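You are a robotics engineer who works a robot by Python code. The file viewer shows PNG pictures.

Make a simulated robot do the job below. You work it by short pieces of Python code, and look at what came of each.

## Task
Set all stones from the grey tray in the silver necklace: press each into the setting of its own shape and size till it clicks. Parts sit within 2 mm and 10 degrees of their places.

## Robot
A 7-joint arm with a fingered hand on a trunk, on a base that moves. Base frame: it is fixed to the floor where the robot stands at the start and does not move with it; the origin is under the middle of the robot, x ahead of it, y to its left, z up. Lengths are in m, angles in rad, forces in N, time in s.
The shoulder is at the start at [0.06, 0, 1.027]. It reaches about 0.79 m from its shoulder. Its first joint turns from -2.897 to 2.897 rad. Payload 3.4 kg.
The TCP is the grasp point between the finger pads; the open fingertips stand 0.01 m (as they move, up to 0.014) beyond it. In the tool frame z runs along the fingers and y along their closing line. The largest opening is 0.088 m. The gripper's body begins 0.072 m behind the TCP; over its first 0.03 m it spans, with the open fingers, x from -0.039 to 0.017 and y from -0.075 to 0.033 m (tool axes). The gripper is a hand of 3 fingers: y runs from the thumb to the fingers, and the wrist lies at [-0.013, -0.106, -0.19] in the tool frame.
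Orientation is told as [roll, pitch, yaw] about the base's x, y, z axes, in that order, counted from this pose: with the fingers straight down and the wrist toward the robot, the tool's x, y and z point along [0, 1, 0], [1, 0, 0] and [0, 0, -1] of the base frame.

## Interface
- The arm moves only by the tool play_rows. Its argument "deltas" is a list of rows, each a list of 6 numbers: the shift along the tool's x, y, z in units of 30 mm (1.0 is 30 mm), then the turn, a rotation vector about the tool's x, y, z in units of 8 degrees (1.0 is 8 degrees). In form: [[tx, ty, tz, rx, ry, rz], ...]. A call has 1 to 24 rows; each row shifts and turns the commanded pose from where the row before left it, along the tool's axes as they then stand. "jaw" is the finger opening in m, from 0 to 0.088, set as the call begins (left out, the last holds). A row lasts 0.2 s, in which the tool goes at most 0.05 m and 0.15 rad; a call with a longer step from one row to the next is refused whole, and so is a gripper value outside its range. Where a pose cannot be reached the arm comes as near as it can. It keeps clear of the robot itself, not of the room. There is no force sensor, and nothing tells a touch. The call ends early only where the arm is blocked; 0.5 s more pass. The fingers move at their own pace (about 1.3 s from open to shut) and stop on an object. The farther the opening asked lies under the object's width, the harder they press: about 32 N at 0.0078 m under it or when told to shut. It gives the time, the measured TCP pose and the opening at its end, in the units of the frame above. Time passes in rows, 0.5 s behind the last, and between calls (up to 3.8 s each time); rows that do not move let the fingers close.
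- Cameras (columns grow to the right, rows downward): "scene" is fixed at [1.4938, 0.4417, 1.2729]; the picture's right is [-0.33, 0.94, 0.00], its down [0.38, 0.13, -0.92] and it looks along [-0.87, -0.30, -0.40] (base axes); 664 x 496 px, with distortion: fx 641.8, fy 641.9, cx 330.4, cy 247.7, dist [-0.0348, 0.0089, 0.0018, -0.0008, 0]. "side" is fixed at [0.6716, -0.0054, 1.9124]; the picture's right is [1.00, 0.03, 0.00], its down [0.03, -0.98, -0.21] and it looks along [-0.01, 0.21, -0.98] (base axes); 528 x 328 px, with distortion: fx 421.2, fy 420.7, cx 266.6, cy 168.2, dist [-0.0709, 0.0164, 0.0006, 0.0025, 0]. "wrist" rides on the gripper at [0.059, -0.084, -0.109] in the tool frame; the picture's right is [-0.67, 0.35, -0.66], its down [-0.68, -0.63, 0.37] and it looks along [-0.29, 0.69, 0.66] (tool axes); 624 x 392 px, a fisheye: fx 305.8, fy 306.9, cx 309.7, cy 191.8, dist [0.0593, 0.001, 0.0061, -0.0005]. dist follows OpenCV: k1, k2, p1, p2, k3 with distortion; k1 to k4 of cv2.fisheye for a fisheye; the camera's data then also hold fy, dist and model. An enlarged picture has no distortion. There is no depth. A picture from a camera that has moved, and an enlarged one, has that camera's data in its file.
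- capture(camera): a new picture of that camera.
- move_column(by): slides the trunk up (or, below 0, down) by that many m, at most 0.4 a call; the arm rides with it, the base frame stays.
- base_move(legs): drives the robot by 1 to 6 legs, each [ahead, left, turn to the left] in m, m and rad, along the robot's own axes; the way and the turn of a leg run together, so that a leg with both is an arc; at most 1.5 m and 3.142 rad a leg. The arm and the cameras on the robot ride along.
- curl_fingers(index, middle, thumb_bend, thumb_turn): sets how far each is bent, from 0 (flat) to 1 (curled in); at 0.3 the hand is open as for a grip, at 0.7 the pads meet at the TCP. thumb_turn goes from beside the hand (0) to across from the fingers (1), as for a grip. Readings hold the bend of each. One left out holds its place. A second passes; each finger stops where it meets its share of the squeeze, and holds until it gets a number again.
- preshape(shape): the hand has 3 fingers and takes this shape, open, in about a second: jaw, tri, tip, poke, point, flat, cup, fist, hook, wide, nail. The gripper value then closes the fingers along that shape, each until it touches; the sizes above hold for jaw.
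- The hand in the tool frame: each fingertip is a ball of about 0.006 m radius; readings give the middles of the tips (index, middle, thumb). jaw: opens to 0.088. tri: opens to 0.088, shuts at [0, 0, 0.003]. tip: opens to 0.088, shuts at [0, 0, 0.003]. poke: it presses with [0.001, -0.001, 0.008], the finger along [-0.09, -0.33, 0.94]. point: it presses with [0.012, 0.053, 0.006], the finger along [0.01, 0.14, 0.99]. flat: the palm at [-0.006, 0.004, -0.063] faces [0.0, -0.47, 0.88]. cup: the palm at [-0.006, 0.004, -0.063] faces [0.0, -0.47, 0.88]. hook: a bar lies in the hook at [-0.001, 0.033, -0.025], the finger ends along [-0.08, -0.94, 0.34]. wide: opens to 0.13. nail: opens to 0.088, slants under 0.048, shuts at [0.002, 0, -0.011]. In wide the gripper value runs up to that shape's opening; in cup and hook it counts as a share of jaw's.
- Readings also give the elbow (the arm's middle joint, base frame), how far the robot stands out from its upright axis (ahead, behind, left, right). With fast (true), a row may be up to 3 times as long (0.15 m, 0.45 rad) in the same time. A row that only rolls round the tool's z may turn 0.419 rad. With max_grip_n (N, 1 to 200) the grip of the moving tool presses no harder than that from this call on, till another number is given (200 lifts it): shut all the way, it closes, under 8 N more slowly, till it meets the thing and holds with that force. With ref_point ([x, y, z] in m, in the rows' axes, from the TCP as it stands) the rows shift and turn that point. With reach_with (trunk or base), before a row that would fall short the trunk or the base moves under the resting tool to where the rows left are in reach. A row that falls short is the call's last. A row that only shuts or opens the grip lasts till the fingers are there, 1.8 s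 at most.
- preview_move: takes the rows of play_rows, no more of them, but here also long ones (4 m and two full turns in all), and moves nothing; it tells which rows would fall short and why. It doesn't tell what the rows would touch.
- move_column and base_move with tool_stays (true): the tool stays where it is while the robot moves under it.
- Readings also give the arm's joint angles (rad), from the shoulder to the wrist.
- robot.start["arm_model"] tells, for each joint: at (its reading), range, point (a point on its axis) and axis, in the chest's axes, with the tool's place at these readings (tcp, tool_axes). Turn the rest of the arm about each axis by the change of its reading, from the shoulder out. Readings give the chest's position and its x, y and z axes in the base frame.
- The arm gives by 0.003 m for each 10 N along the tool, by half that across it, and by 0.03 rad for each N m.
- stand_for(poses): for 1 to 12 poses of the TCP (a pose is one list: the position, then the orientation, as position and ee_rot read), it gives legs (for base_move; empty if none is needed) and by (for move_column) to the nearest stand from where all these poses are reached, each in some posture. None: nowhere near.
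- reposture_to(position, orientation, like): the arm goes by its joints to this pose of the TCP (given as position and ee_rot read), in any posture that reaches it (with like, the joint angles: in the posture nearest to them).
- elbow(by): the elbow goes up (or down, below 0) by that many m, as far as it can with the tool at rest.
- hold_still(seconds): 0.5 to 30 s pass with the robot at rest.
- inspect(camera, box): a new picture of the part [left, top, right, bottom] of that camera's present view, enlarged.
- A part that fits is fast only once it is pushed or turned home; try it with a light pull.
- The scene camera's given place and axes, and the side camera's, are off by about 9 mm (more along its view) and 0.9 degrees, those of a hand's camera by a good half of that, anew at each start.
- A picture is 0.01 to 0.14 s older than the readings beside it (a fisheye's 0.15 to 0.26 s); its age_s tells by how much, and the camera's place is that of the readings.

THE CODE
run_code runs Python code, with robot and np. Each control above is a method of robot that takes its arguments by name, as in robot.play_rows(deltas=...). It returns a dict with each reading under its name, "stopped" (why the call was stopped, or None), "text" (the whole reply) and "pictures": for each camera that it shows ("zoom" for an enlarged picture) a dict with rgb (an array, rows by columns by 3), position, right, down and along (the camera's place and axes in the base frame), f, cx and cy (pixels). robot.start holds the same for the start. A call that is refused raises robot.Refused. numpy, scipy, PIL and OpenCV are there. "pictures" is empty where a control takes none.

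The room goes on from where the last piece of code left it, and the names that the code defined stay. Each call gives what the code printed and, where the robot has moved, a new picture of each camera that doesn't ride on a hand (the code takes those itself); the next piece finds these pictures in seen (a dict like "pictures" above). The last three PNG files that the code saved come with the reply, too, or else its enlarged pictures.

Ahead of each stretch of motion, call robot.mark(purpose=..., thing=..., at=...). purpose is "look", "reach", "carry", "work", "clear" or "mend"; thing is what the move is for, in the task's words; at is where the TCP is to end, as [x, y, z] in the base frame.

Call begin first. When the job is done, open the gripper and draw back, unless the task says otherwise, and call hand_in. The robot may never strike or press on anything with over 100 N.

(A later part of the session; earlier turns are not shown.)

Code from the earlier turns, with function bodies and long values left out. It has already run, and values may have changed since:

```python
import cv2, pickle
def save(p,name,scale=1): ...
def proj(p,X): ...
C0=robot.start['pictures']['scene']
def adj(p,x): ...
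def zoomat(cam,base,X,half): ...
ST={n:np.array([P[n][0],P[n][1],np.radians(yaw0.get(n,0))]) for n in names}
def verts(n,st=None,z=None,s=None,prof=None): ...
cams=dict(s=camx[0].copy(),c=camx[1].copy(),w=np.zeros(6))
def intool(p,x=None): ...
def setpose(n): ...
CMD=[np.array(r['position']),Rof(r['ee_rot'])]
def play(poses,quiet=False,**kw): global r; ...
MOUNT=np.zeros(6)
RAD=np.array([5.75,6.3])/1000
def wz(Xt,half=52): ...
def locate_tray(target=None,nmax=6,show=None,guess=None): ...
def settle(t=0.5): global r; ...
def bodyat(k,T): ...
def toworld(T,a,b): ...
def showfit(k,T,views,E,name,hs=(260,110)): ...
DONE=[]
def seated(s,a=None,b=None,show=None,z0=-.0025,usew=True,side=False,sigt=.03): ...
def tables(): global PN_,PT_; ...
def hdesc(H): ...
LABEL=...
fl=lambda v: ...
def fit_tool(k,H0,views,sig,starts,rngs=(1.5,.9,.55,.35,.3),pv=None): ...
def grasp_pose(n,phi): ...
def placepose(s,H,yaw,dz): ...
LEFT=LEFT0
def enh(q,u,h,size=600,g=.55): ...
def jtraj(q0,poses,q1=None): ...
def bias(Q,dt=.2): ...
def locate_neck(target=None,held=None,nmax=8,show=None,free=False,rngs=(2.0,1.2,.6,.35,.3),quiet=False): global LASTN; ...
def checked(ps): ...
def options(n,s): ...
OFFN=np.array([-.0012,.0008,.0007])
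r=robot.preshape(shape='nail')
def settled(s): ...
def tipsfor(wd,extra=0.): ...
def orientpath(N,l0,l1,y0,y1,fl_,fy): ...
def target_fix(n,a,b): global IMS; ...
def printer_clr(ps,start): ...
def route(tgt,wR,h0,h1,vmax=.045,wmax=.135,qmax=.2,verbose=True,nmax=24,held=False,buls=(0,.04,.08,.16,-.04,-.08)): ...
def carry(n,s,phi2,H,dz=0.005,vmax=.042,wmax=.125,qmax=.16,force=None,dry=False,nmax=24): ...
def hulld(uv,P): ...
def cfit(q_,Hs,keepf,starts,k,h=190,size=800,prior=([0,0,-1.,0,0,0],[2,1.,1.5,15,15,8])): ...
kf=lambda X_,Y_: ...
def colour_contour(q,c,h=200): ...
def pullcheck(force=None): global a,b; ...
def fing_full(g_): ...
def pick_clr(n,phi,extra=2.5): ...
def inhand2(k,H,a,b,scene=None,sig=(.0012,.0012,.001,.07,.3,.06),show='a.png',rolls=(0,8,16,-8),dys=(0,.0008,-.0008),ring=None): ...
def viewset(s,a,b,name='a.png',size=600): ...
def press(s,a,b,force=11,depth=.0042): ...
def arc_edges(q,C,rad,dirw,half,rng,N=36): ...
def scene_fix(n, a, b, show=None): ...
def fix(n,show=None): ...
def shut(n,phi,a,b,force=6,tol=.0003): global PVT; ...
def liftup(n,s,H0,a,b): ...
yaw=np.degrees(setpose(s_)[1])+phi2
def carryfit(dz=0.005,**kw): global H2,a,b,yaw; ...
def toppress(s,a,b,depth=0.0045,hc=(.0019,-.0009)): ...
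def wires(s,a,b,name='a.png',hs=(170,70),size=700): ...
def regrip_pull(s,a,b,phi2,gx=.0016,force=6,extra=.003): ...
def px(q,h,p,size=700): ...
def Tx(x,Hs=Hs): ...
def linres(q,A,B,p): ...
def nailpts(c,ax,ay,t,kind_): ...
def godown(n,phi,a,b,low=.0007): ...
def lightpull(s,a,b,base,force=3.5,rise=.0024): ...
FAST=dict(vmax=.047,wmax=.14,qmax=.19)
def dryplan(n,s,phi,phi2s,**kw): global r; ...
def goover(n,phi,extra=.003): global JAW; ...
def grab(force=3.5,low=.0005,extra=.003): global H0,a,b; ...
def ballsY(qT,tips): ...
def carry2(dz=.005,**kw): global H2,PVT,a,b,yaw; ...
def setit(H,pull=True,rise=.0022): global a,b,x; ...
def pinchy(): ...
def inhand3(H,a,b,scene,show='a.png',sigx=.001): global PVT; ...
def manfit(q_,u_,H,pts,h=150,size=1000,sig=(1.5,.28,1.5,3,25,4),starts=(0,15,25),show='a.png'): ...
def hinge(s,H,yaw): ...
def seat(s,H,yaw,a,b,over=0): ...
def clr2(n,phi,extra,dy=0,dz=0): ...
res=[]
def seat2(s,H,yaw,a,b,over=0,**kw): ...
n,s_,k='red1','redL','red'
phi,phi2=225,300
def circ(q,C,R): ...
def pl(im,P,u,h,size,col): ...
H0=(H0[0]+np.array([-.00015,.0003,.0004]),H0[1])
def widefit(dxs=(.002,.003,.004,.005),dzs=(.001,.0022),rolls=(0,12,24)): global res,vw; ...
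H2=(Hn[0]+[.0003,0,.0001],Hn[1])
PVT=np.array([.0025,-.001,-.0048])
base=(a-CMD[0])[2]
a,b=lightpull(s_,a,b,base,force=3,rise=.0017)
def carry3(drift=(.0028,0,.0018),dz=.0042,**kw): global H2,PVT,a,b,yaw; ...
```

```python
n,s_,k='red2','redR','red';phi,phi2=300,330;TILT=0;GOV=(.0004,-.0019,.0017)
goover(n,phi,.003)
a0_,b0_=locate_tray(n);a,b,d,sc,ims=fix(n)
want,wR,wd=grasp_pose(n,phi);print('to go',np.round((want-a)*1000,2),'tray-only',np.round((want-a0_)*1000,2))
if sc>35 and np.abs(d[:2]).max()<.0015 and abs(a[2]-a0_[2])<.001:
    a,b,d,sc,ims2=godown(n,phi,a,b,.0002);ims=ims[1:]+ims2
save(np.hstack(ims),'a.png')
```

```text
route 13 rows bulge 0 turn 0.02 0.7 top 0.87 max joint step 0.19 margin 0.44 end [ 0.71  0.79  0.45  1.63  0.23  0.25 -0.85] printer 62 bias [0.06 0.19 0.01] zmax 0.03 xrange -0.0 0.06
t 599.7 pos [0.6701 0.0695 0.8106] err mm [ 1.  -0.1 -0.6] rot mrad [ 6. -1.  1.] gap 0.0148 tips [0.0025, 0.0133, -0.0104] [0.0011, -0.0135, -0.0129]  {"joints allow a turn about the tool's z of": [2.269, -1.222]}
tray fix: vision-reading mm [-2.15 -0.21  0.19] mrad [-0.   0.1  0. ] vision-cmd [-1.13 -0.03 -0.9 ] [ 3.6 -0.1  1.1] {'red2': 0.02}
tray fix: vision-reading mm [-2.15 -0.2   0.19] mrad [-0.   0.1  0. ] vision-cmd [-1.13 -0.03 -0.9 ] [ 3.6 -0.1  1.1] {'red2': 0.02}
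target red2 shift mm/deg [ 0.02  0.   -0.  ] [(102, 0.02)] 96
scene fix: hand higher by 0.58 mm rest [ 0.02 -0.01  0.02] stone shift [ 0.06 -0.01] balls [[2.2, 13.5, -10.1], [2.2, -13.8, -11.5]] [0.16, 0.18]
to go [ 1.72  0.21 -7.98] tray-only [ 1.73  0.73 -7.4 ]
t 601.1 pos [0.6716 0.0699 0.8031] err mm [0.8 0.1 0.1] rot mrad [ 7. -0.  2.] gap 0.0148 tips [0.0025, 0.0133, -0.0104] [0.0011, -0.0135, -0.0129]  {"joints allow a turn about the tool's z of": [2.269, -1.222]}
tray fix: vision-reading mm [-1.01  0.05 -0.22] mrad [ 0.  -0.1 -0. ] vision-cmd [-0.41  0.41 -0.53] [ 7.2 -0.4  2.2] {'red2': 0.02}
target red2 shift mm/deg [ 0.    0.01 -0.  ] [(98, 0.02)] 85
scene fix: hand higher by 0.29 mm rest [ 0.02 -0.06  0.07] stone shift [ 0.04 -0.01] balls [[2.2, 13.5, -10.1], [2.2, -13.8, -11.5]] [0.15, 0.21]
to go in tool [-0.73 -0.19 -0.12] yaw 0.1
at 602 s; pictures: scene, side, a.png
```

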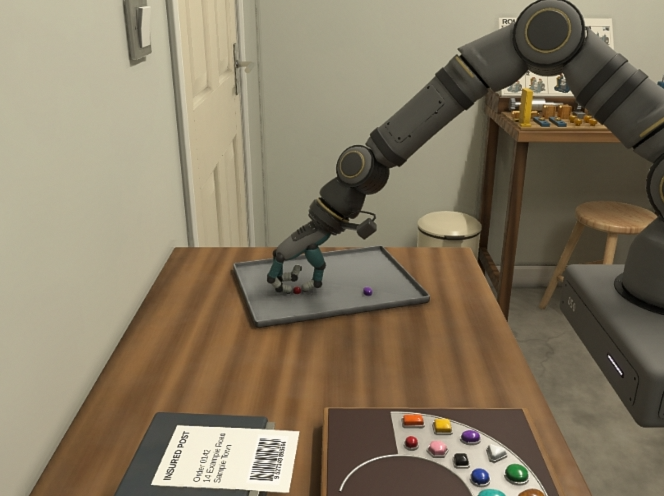

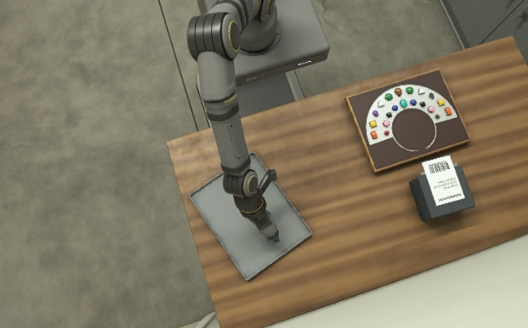

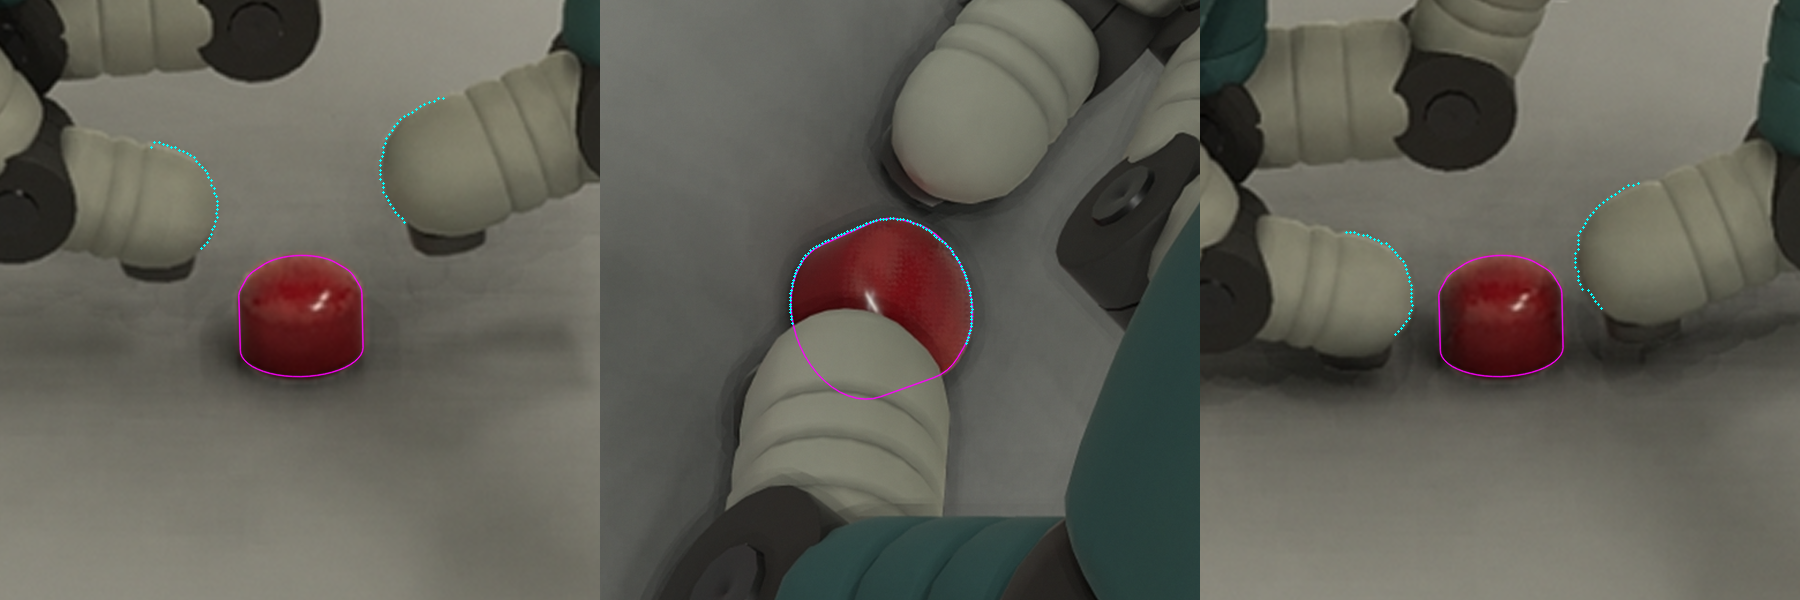

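```python
a,b,H0=shut(n,phi,a,b,3.2,tol=.0003);im0=IMS[0]
yc=pinchy();Bv=ballsY(intool(wz(np.array([.002,0,-.010])),MOUNT),r['fingertips']);print(np.round(Bv*1000,2))
X=verts(n).mean(0);q=adj(zoomat('scene',adj(C0,cams['c']),X+[0,0,.004],(55,41)),cams['c']);u=proj(q,X+[0,0,.002])[0];im=enh(q,u,70,900,.8)
for j in(0,1): pl(im,circ(q,a+b@Bv[j],RAD[j]),u,70,900,(0,255,0))
pl(im,cv2.convexHull(proj(q,bodyat(k,toworld(H0,a,b))).astype(np.float32))[:,0],u,70,900,(0,255,255))
save(np.hstack([im,cv2.resize(im0,(900,900))]),'a.png')
```

```text
t 603.7 pos [0.6702 0.0705 0.8027] err mm [ 0.   1.  -0.3] rot mrad [ 7. -0.  2.] gap 0.0059 tips [0.0036, 0.0082, -0.0107] [0.0025, -0.0118, -0.0109]  {"joints allow a turn about the tool's z of": [2.269, -1.222]}
0.0059 [[0.0036, 0.0082, -0.0107], [0.0025, -0.0118, -0.0109]]
target red2 shift mm/deg [-2.02 -0.46  0.  ] [(72, 0.03)] 49
TCP height -2.02 pivot mm [-1.56 -1.22 -6.52] base z -2.02 roll 0.1 pitch -0.2 yaw 59.9 fingers say y -1.15
thumb ball [  2.1 -11.7 -11.7] pinch centre y -1.66 readings say -1.5
[[  2.79   7.93 -10.18]
 [  2.08 -11.65 -11.66]]
at 604 s; pictures: scene, side, a.png
```

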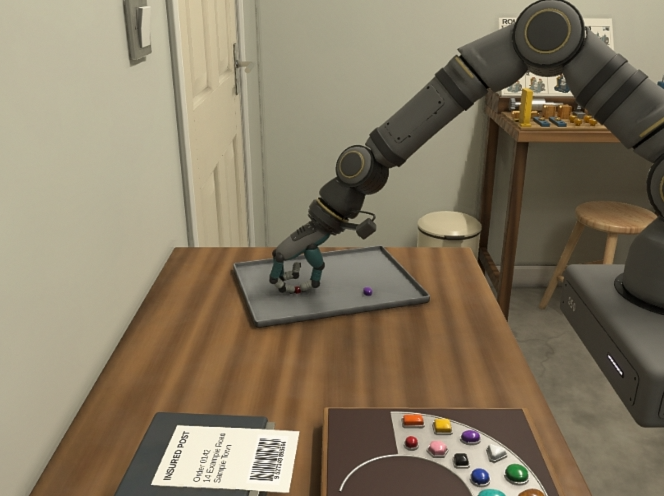

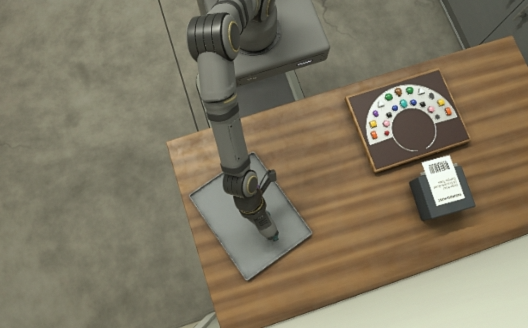

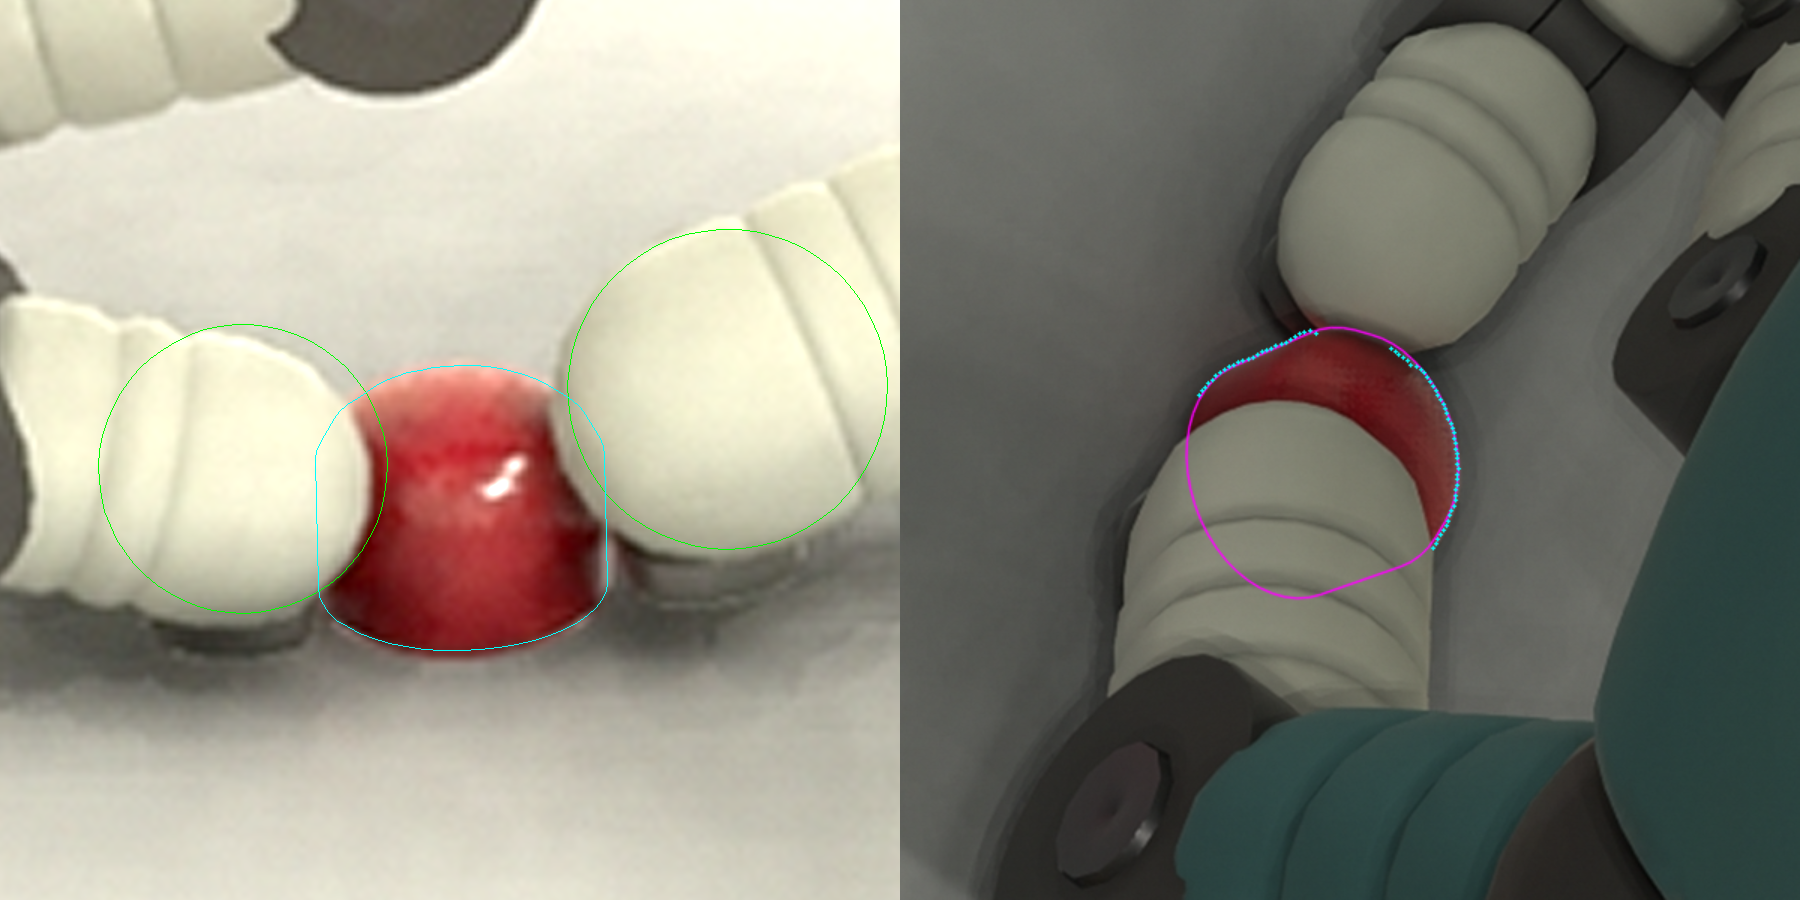

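```python
a=a+b@np.array([0,.00045,.0003]);Hx=(H0[0]+np.array([.00025,-.0004,-.0003]),H0[1])
ST[n][:2]=toworld(Hx,a,b)[0][:2];GOV=(.0013,-.0019,.0017)
want,wR,wd=grasp_pose(n,phi);d=want-a;d[2]=min(d[2],.0003);print(np.round(b.T@d*1000,2))
robot.mark(purpose='mend',thing='grip the small red stone anew at its middle',at=fl(want))
p0=CMD[0].copy();play([(p0,CMD[1]),(p0+d*.3,CMD[1]),(p0+d*.8,CMD[1]),(p0+d,CMD[1])],jaw=.0146);settle()
a,b,d,sc,ims=fix(n);want,wR,wd=grasp_pose(n,phi);print('to go in tool',np.round(b.T@(want-a)*1000,2));save(np.hstack(ims),'a.png')
```

```text
[-2.63 -1.2  -0.3 ]
t 605.8 pos [0.6677 0.07   0.8018] err mm [ 0.4  0.8 -1.5] rot mrad [ 7. -0.  2.] gap 0.0156 tips [0.0024, 0.0126, -0.011] [0.0019, -0.0135, -0.0111]  {"joints allow a turn about the tool's z of": [2.269, -1.222]}
tray fix: vision-reading mm [-0.04  0.19 -0.27] mrad [-0. -0. -0.] vision-cmd [ 0.17  0.9  -1.58] [ 7.2 -0.4  2.2] {'red2': 0.02}
target red2 shift mm/deg [-0.03  0.02  0.  ] [(111, 0.03)] 88
scene fix: hand higher by 0.68 mm rest [-0.02 -0.12  0.16] stone shift [-0.37 -0.42] balls [[1.8, 13.7, -10.3], [1.9, -13.7, -11.6]] [0.07, 0.15]
to go in tool [-0.98  0.89 -0.48]
at 606 s; pictures: scene, side, a.png
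```

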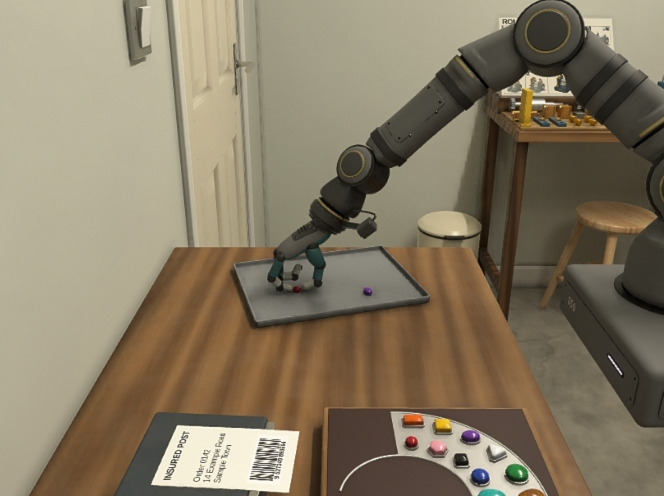

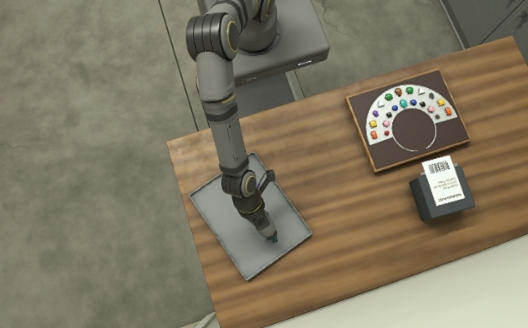

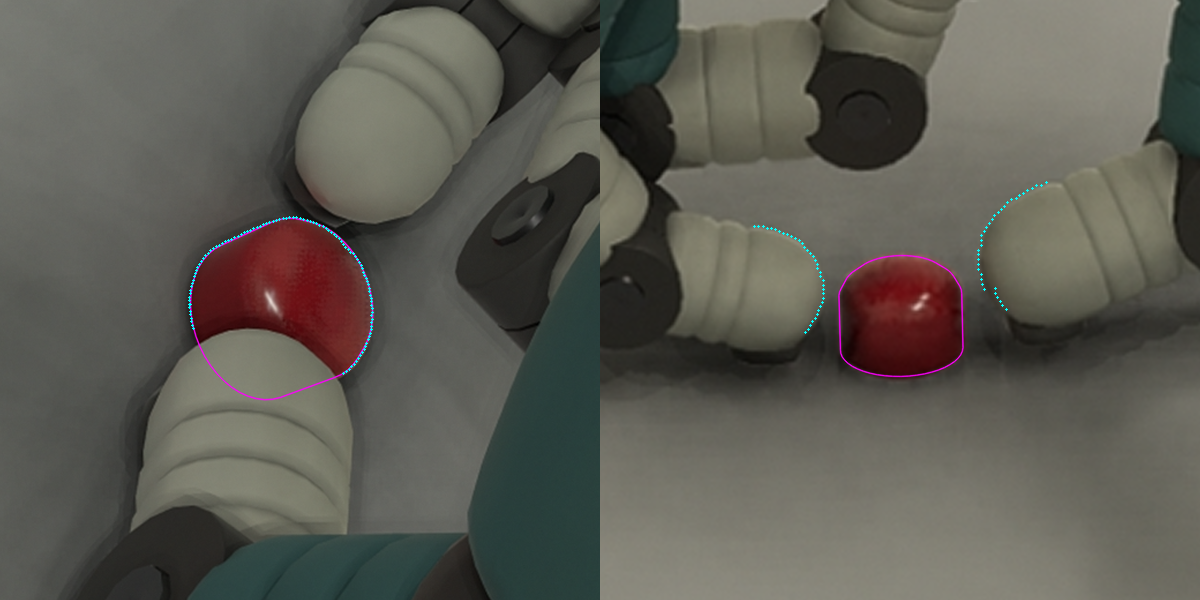

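```python
d=b.T@(want-a);d[2]=0;d[1]=.0008;d[0]*=1.1
play([(CMD[0]+b@d,CMD[1])]);settle()
a,b,d,sc,ims=fix(n);want,wR,wd=grasp_pose(n,phi);d=b.T@(want-a);print('to go in tool',np.round(d*1000,2))
if abs(d[0])<.00045:
    a,b,H0=shut(n,phi,a,b,3.2,tol=.0005);im0=IMS[0]
    yc=pinchy();Bv=ballsY(intool(wz(np.array([.002,0,-.010])),MOUNT),r['fingertips']);print(np.round(Bv*1000,2))
    X=verts(n).mean(0);q=adj(zoomat('scene',adj(C0,cams['c']),X+[0,0,.004],(55,41)),cams['c']);u=proj(q,X+[0,0,.002])[0];im=enh(q,u,70,900,.8)
    for j in(0,1): pl(im,circ(q,a+b@Bv[j],RAD[j]),u,70,900,(0,255,0))
    pl(im,cv2.convexHull(proj(q,bodyat(k,toworld(H0,a,b))).astype(np.float32))[:,0],u,70,900,(0,255,255))
    save(np.hstack([im,cv2.resize(im0,(900,900))]),'a.png')
else: save(np.hstack(ims),'a.png')
```

```text
t 606.8 pos [0.6671 0.0673 0.8013] err mm [ 0.3 -0.7 -2. ] rot mrad [ 7. -0.  2.] gap 0.0156 tips [0.0024, 0.0126, -0.011] [0.0019, -0.0135, -0.0111]  {"joints allow a turn about the tool's z of": [2.269, -1.222]}
tray fix: vision-reading mm [-0.3   0.82 -0.52] mrad [-0. -0.  0.] vision-cmd [ 0.14  0.26 -2.52] [ 7.1 -0.4  2.2] {'red2': 0.02}
target red2 shift mm/deg [-0.01 -0.02 -0.  ] [(113, 0.02)] 97
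scene fix: hand higher by 1.31 mm rest [-0.02 -0.11  0.17] stone shift [-0.35 -0.43] balls [[1.9, 13.7, -10.3], [1.9, -13.7, -11.6]] [0.05, 0.15]
to go in tool [ 0.12  0.11 -0.79]
t 608.6 pos [0.6675 0.0697 0.8028] err mm [ 0.7  1.7 -1.3] rot mrad [ 7. -0.  2.] gap 0.0071 tips [0.0036, 0.0074, -0.0098] [0.0019, -0.0118, -0.0123]  {"joints allow a turn about the tool's z of": [2.269, -1.222]}
0.0071 [[0.0036, 0.0074, -0.0098], [0.0019, -0.0118, -0.0123]]
target red2 shift mm/deg [-0.24  1.33  0.  ] [(65, 0.02)] 58
TCP height -1.9 pivot mm [ 1.89 -1.58 -6.4 ] base z -1.90 roll 0.1 pitch -0.2 yaw 59.9 fingers say y -1.55
thumb ball [  2.  -11.3 -11.7] pinch centre y -1.33 readings say -1.9
[[  2.64   9.15 -10.2 ]
 [  1.98 -11.33 -11.69]]
at 609 s; pictures: scene, side, a.png
```

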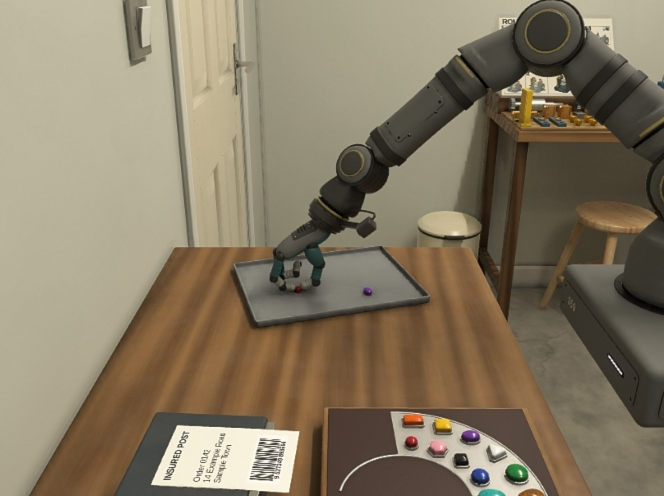

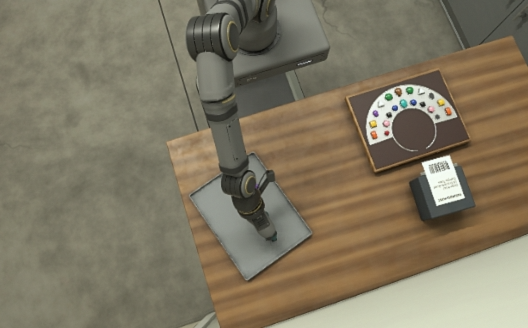

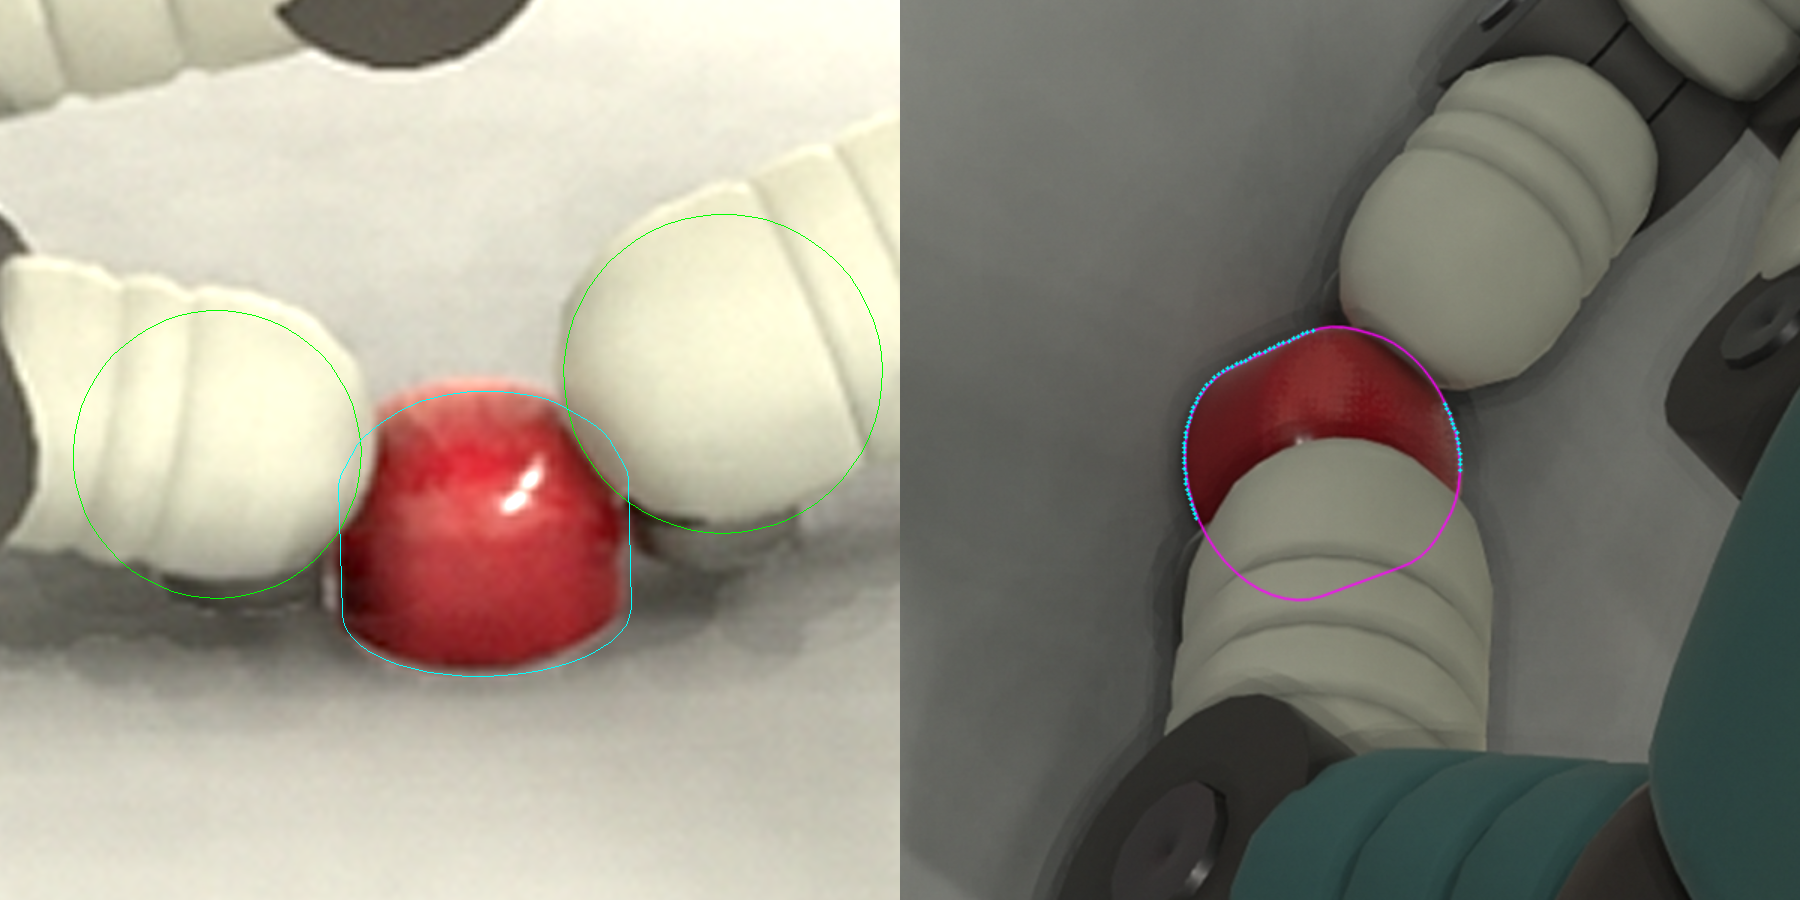

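```python
H0=(H0[0]+np.array([-.0002,.00028,.00035]),H0[1]);print(hdesc(H0))
robot.mark(purpose='carry',thing=LABEL[k],at=fl(setpose(s_)[0]))
p0=CMD[0].copy();play([(p0+[0,0,z],CMD[1]) for z in(.002,.005)],max_grip_n=2.2);settle()
def wristfit(Hs,dxs=(0,.0015,.003),dzs=(0,.001,.002)):
    q=intool(wz(Hs[0]+[.001,0,-.003]),MOUNT);yc=pinchy();res=[]
    for dx in dxs:
        for dz in dzs:
            o=fit_tool(k,(np.array([Hs[0][0]+dx,yc,Hs[0][2]+dz]),Hs[1]),[q],(.0015,.00025,.0015,.07,.3,.1),(0,10),rngs=(1.5,1.1,.8,.55,.35,.3),pv=np.array([.0022,yc,-.005]));res.append(o)
    res.sort(key=lambda o:-o[1][0])
    for o in res[:3]: print(hdesc(o[0]),o[1][3],round(o[1][0]))
    Hn,(sc,x_,E,rs)=res[0];return Hn,showfit(k,Hn,[(q,None)],E,None,[200])[0]
H1,im0=wristfit(H0)
q=adj(zoomat('scene',adj(C0,cams['c']),X+[0,0,.004],(55,41)),cams['c']);im=enh(q,proj(q,X+[0,0,.005])[0],70,600,.8)
save(np.hstack([im0,im]),'a.png');print(r['finger_gap'],r['time_s'])
```

```text
pivot mm [ 1.69 -1.3  -6.05] base z -1.55 roll 0.1 pitch -0.2 yaw 59.9
t 609.9 pos [0.6667 0.0683 0.807 ] err mm [-0.1  0.3 -2.1] rot mrad [9. 1. 2.] gap 0.0067 tips [0.0036, 0.0074, -0.0098] [0.0019, -0.0118, -0.0123]  {"joints allow a turn about the tool's z of": [2.269, -1.222]}
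thumb ball [  1.9 -11.3 -11.7] pinch centre y -1.34 readings say -1.85
pivot mm [ 1.83 -1.42 -5.93] base z -1.44 roll 2.5 pitch -1.7 yaw 59.9 [(74, 0.02)] 69
pivot mm [ 1.8  -1.37 -5.86] base z -1.37 roll 2.7 pitch -1.7 yaw 59.9 [(74, 0.02)] 68
pivot mm [ 1.85 -1.44 -5.96] base z -1.47 roll 2.7 pitch -1.6 yaw 59.9 [(74, 0.02)] 68
0.0074 610.4
at 610 s; pictures: scene, side, a.png
```

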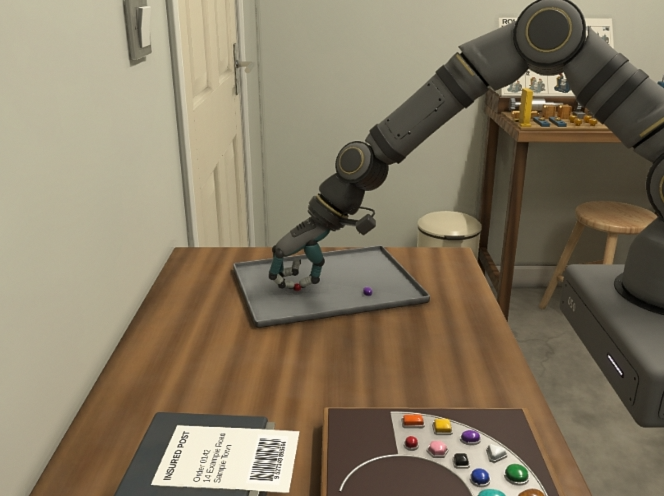

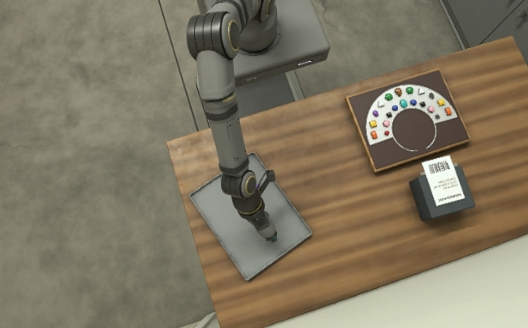

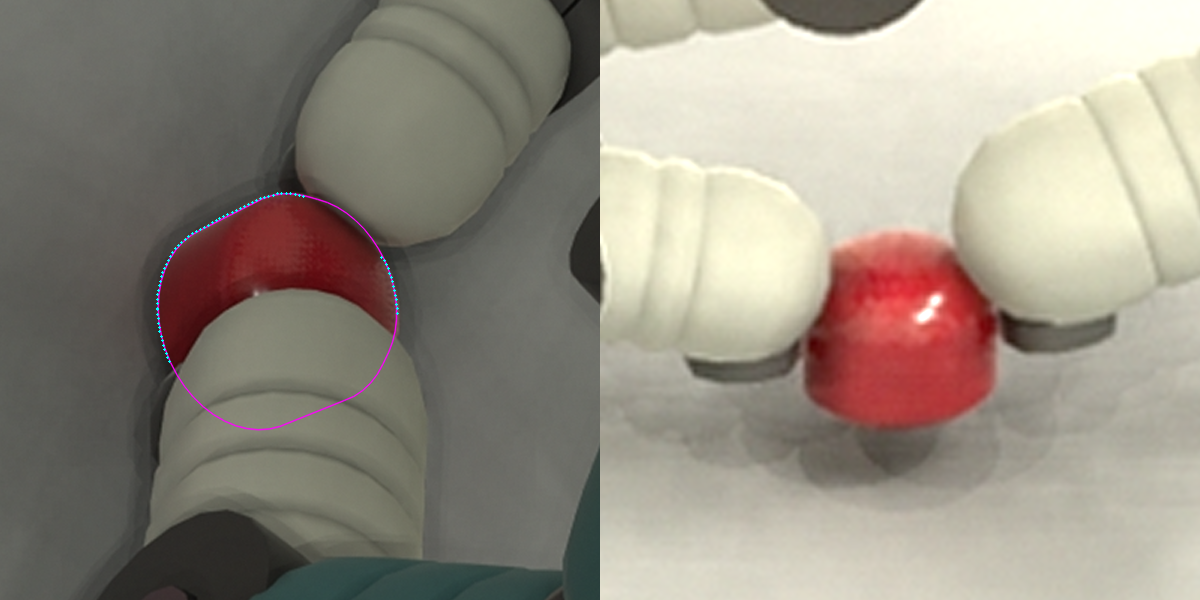

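```python
H0=H1;yaw=np.degrees(setpose(s_)[1])+phi2;Hc=(H0[0]+[.001,0,.001],H0[1]);want,wR=placepose(s_,Hc,yaw,.005)
for vm in(.047,.036,.031):
    ps=route(want-OFFN,wR,.04,.03,vmax=vm,wmax=.14,qmax=.19,held=4,buls=(0,.02,.04,-.02,-.04))
    Bc=np.cumsum(bias(jtraj(np.array(r['joint angles']),ps)),0);print(Bc[::2].T.round(3))
```

```text
route 16 rows bulge 0.02 turn 0.25 0.97 top 0.864 max joint step 0.15 margin 0.6 end [-0.52  0.75  0.28  1.54  0.13  0.26 -0.49] printer 31 bias [-0.04  0.24 -0.02] zmax 0.0 xrange -0.04 0.04
[[-0.001  0.015  0.034  0.034  0.022 -0.001 -0.027 -0.036]
 [ 0.002  0.036  0.075  0.116  0.155  0.192  0.225  0.236]
 [-0.002 -0.006  0.004  0.003  0.002 -0.001 -0.009 -0.015]]
route 20 rows bulge 0.02 turn 0.25 0.97 top 0.864 max joint step 0.12 margin 0.6 end [-0.52  0.75  0.28  1.54  0.13  0.26 -0.49] printer 30 bias [-0.03  0.19 -0.01] zmax 0.0 xrange -0.03 0.03
[[-0.001  0.007  0.023  0.028  0.027  0.02   0.008 -0.008 -0.023 -0.027]
 [ 0.002  0.022  0.045  0.069  0.093  0.116  0.138  0.159  0.178  0.185]
 [-0.001 -0.006  0.004  0.003  0.003  0.002  0.001 -0.002 -0.008 -0.012]]
route 22 rows bulge 0.02 turn 0.25 0.97 top 0.864 max joint step 0.11 margin 0.6 end [-0.52  0.75  0.28  1.54  0.13  0.26 -0.49] printer 30 bias [-0.02  0.17 -0.01] zmax 0.01 xrange -0.02 0.03
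[[-0.001  0.005  0.018  0.025  0.026  0.022  0.015  0.004 -0.009 -0.02  -0.024]
 [ 0.001  0.018  0.037  0.055  0.075  0.093  0.111  0.128  0.145  0.161  0.166]
 [-0.001 -0.005  0.     0.005  0.004  0.004  0.004  0.002 -0.001 -0.006 -0.009]]
at 610 s; pictures: none, as the robot has not moved
```

```python
Hn=carry3(drift=(.0007,0,.0008),dz=.005,vmax=.037,held=4,buls=(0,))
```

```text
route 19 rows bulge 0 turn 0.25 0.97 top 0.865 max joint step 0.13 margin 0.57 end [-0.52  0.75  0.28  1.54  0.12  0.26 -0.49] printer 35 bias [-0.03  0.2  -0.02] zmax 0.0 xrange -0.03 0.03
t 615.4 pos [1.1224 0.3771 0.8315] err mm [-0.1 -0.3 -1.5] rot mrad [7. 3. 4.] gap 0.0075 tips [0.003, 0.0075, -0.0117] [0.0021, -0.0109, -0.0118]  {"joints allow a turn about the tool's z of": [1.92, -1.222]}
neck fix: vision-reading mm [-1.59 -0.11  0.89] mrad [-1.7 -0.2  0.3] vision-cmd [-1.7  -0.37 -0.38] [6.  3.6 4.2] sd [0.09 0.04 0.12] {'redR': (37, 0.03), 'ovalR': (133, 0.03), 'hexR': (27, 0.03), 'rectR': (42, 0.04), 'sqR': (35, 0.06)}
gap 0.0075 joints [-0.492, 0.759, 0.314, 1.541, 0.091, 0.265, -0.473]
thumb ball [  1.8 -10.6 -11.7] pinch centre y -0.61 readings say -1.4
pivot mm [ 2.61 -0.8  -5.31] base z -0.84 roll 6.2 pitch -2.0 yaw 59.8 [(73, 0.02)] 55
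pivot mm [ 2.47 -0.56 -4.98] base z -0.51 roll 6.4 pitch -2.4 yaw 59.7 [(73, 0.02)] 54
pivot mm [ 2.63 -0.84 -5.37] base z -0.89 roll 6.1 pitch -2.0 yaw 59.8 [(73, 0.02)] 57
pivot mm [ 2.49 -0.59 -5.02] base z -0.55 roll 6.4 pitch -2.6 yaw 59.7 [(73, 0.02)] 54
pivot mm [ 2.65 -0.88 -5.41] base z -0.94 roll 6.2 pitch -2.4 yaw 59.7 [(73, 0.02)] 54
pivot mm [ 2.52 -0.61 -5.04] base z -0.58 roll 6.9 pitch -2.7 yaw 59.7 [(73, 0.02)] 53
pivot mm [ 3.41 -0.93 -5.85] base z -1.57 roll -18.1 pitch -1.7 yaw 58.5 [(27, 0.05)] 15
pivot mm [ 5.12 -0.74 -3.81] base z 0.67 roll 4.0 pitch -1.7 yaw 59.8 [(6, 0.06)] 3
stone vs redR (tool x,y; height) mm [-1.2   0.27  4.16] yaw 0
lowest over rim 3.545877160182509
at 616 s; pictures: scene, side, a.png
```

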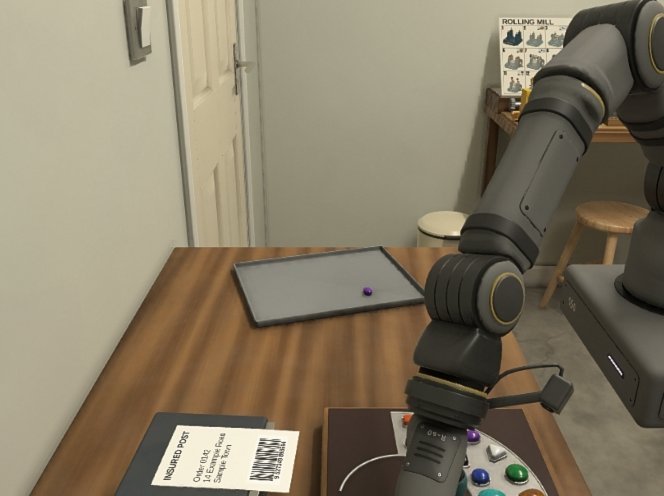

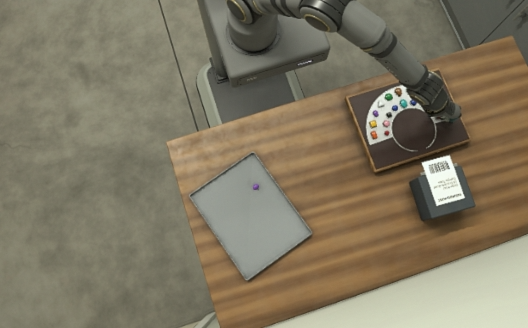

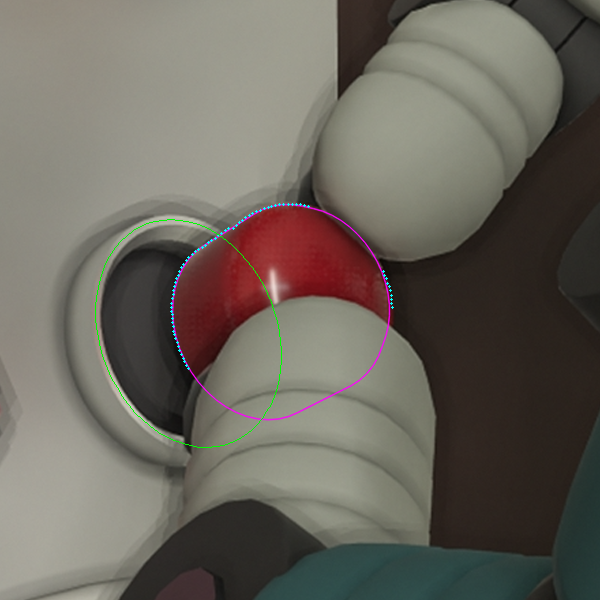

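```python
Ha,Hb=res[2][0],res[3][0];H2=((Ha[0]+Hb[0])/2+[.0001,0,0],Ha[1]);PVT=np.array([.0023,-.0007,-.0065]);base=(a-CMD[0])[2]
a,b=seat2(s_,H2,yaw,a,b);x=seated(s_,a,b,z0=-.0012);wires(s_,a,b,size=600)
```

```text
[[ 1.6 -0.4  0.1]
 [ 1.6 -0.4  0.6]
 [ 1.6 -0.4  2.5]
 [ 1.6 -0.4  4.5]
 [ 1.  -0.4  6.1]]
t 617.6 pos [1.123  0.3786 0.8255] err mm [ 0.8  0.2 -1.4] rot mrad [ 5.  5. -1.] gap 0.0077 tips [0.0032, 0.0081, -0.0108] [0.0021, -0.0109, -0.0118]  {"joints allow a turn about the tool's z of": [1.92, -1.222]}
neck fix: vision-reading mm [-1.32  0.92 -0.33] mrad [-1.2 -0.1  1.7] vision-cmd [-1.05 -0.1  -1.51] [4.1 4.6 0.9] sd [0.12 0.04 0.13] {'redR': (4, 0.24), 'ovalR': (133, 0.01), 'hexR': (29, 0.03), 'rectR': (63, 0.04), 'sqR': (42, 0.07)}
TCP over rim -3.97 err in tool [0.38 0.59 1.13] 0.0077 [[0.0032, 0.0081, -0.0108], [0.0021, -0.0109, -0.0118]]
seated redR mm [ 0.08  0.05 -2.17] rot deg [-0.2  0.5 -0. ] [(18, 0.02)]
at 618 s; pictures: scene, side, a.png
```

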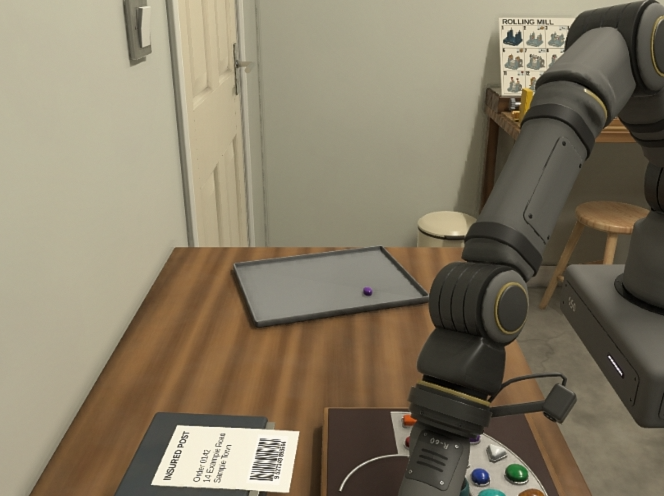

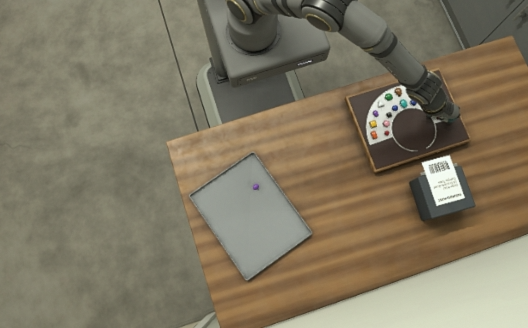

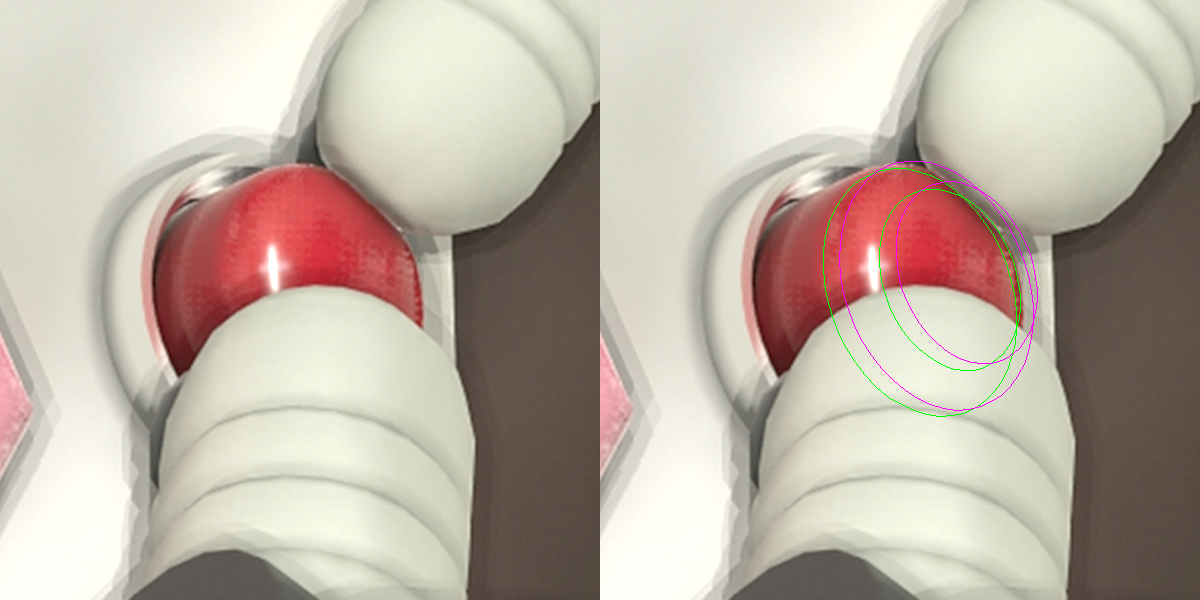

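```python
a,b=press(s_,a,b,force=5,depth=.0036);x=seated(s_,a,b,z0=-.002);wires(s_,a,b,name='b.png',size=500)
if x[2]<-.0018:
    a,b=lightpull(s_,a,b,base,force=3,rise=.0020);x=seated(s_,a,b,z0=-.0015);wires(s_,a,b,size=500)
```

```text
t 619.0 pos [1.1232 0.3777 0.8242] err mm [ 1.  -0.7  0.9] rot mrad [ 5.  3. -3.] gap 0.0086 tips [0.0026, 0.0084, -0.0112] [0.0021, -0.0126, -0.0122]  {"joints allow a turn about the tool's z of": [1.92, -1.222]}
neck fix: vision-reading mm [-1.76  0.38  0.47] mrad [-0.7 -0.   1. ] vision-cmd [-0.6  -0.04  1.7 ] [2.8 0.9 0.2] sd [0.12 0.04 0.12] {'redR': (8, 0.21), 'ovalR': (133, 0.01), 'hexR': (30, 0.03), 'rectR': (63, 0.03), 'sqR': (45, 0.07)}
TCP over rim -4.37 0.0078 [[0.0026, 0.0084, -0.0112], [0.0021, -0.0126, -0.0122]]
seated redR mm [ 0.06  0.03 -2.24] rot deg [-0.1  0.3  0. ] [(30, 0.02)]
t 620.7 pos [1.123  0.3783 0.8252] err mm [ 0.8 -0.1 -2.2] rot mrad [ 4.  6. -1.] gap 0.0078 tips [0.0027, 0.0089, -0.0111] [0.0022, -0.0112, -0.0118]  {"joints allow a turn about the tool's z of": [1.92, -1.222]}
neck fix: vision-reading mm [-1.7   0.44  0.24] mrad [-1.1 -0.1  1.8] vision-cmd [-1.03  0.52 -1.61] [3.3 5.8 1. ] sd [0.12 0.04 0.13] {'redR': (8, 0.24), 'ovalR': (133, 0.02), 'hexR': (27, 0.03), 'rectR': (63, 0.04), 'sqR': (41, 0.07)}
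hand rose 0.77 TCP over rim -3.6 gap 0.0072 [[0.0027, 0.0089, -0.0111], [0.0022, -0.0112, -0.0118]]
seated redR mm [ 0.05  0.03 -2.24] rot deg [-0.2  0.4 -0. ] [(32, 0.02)]
at 621 s; pictures: scene, side, b.png, a.png
```

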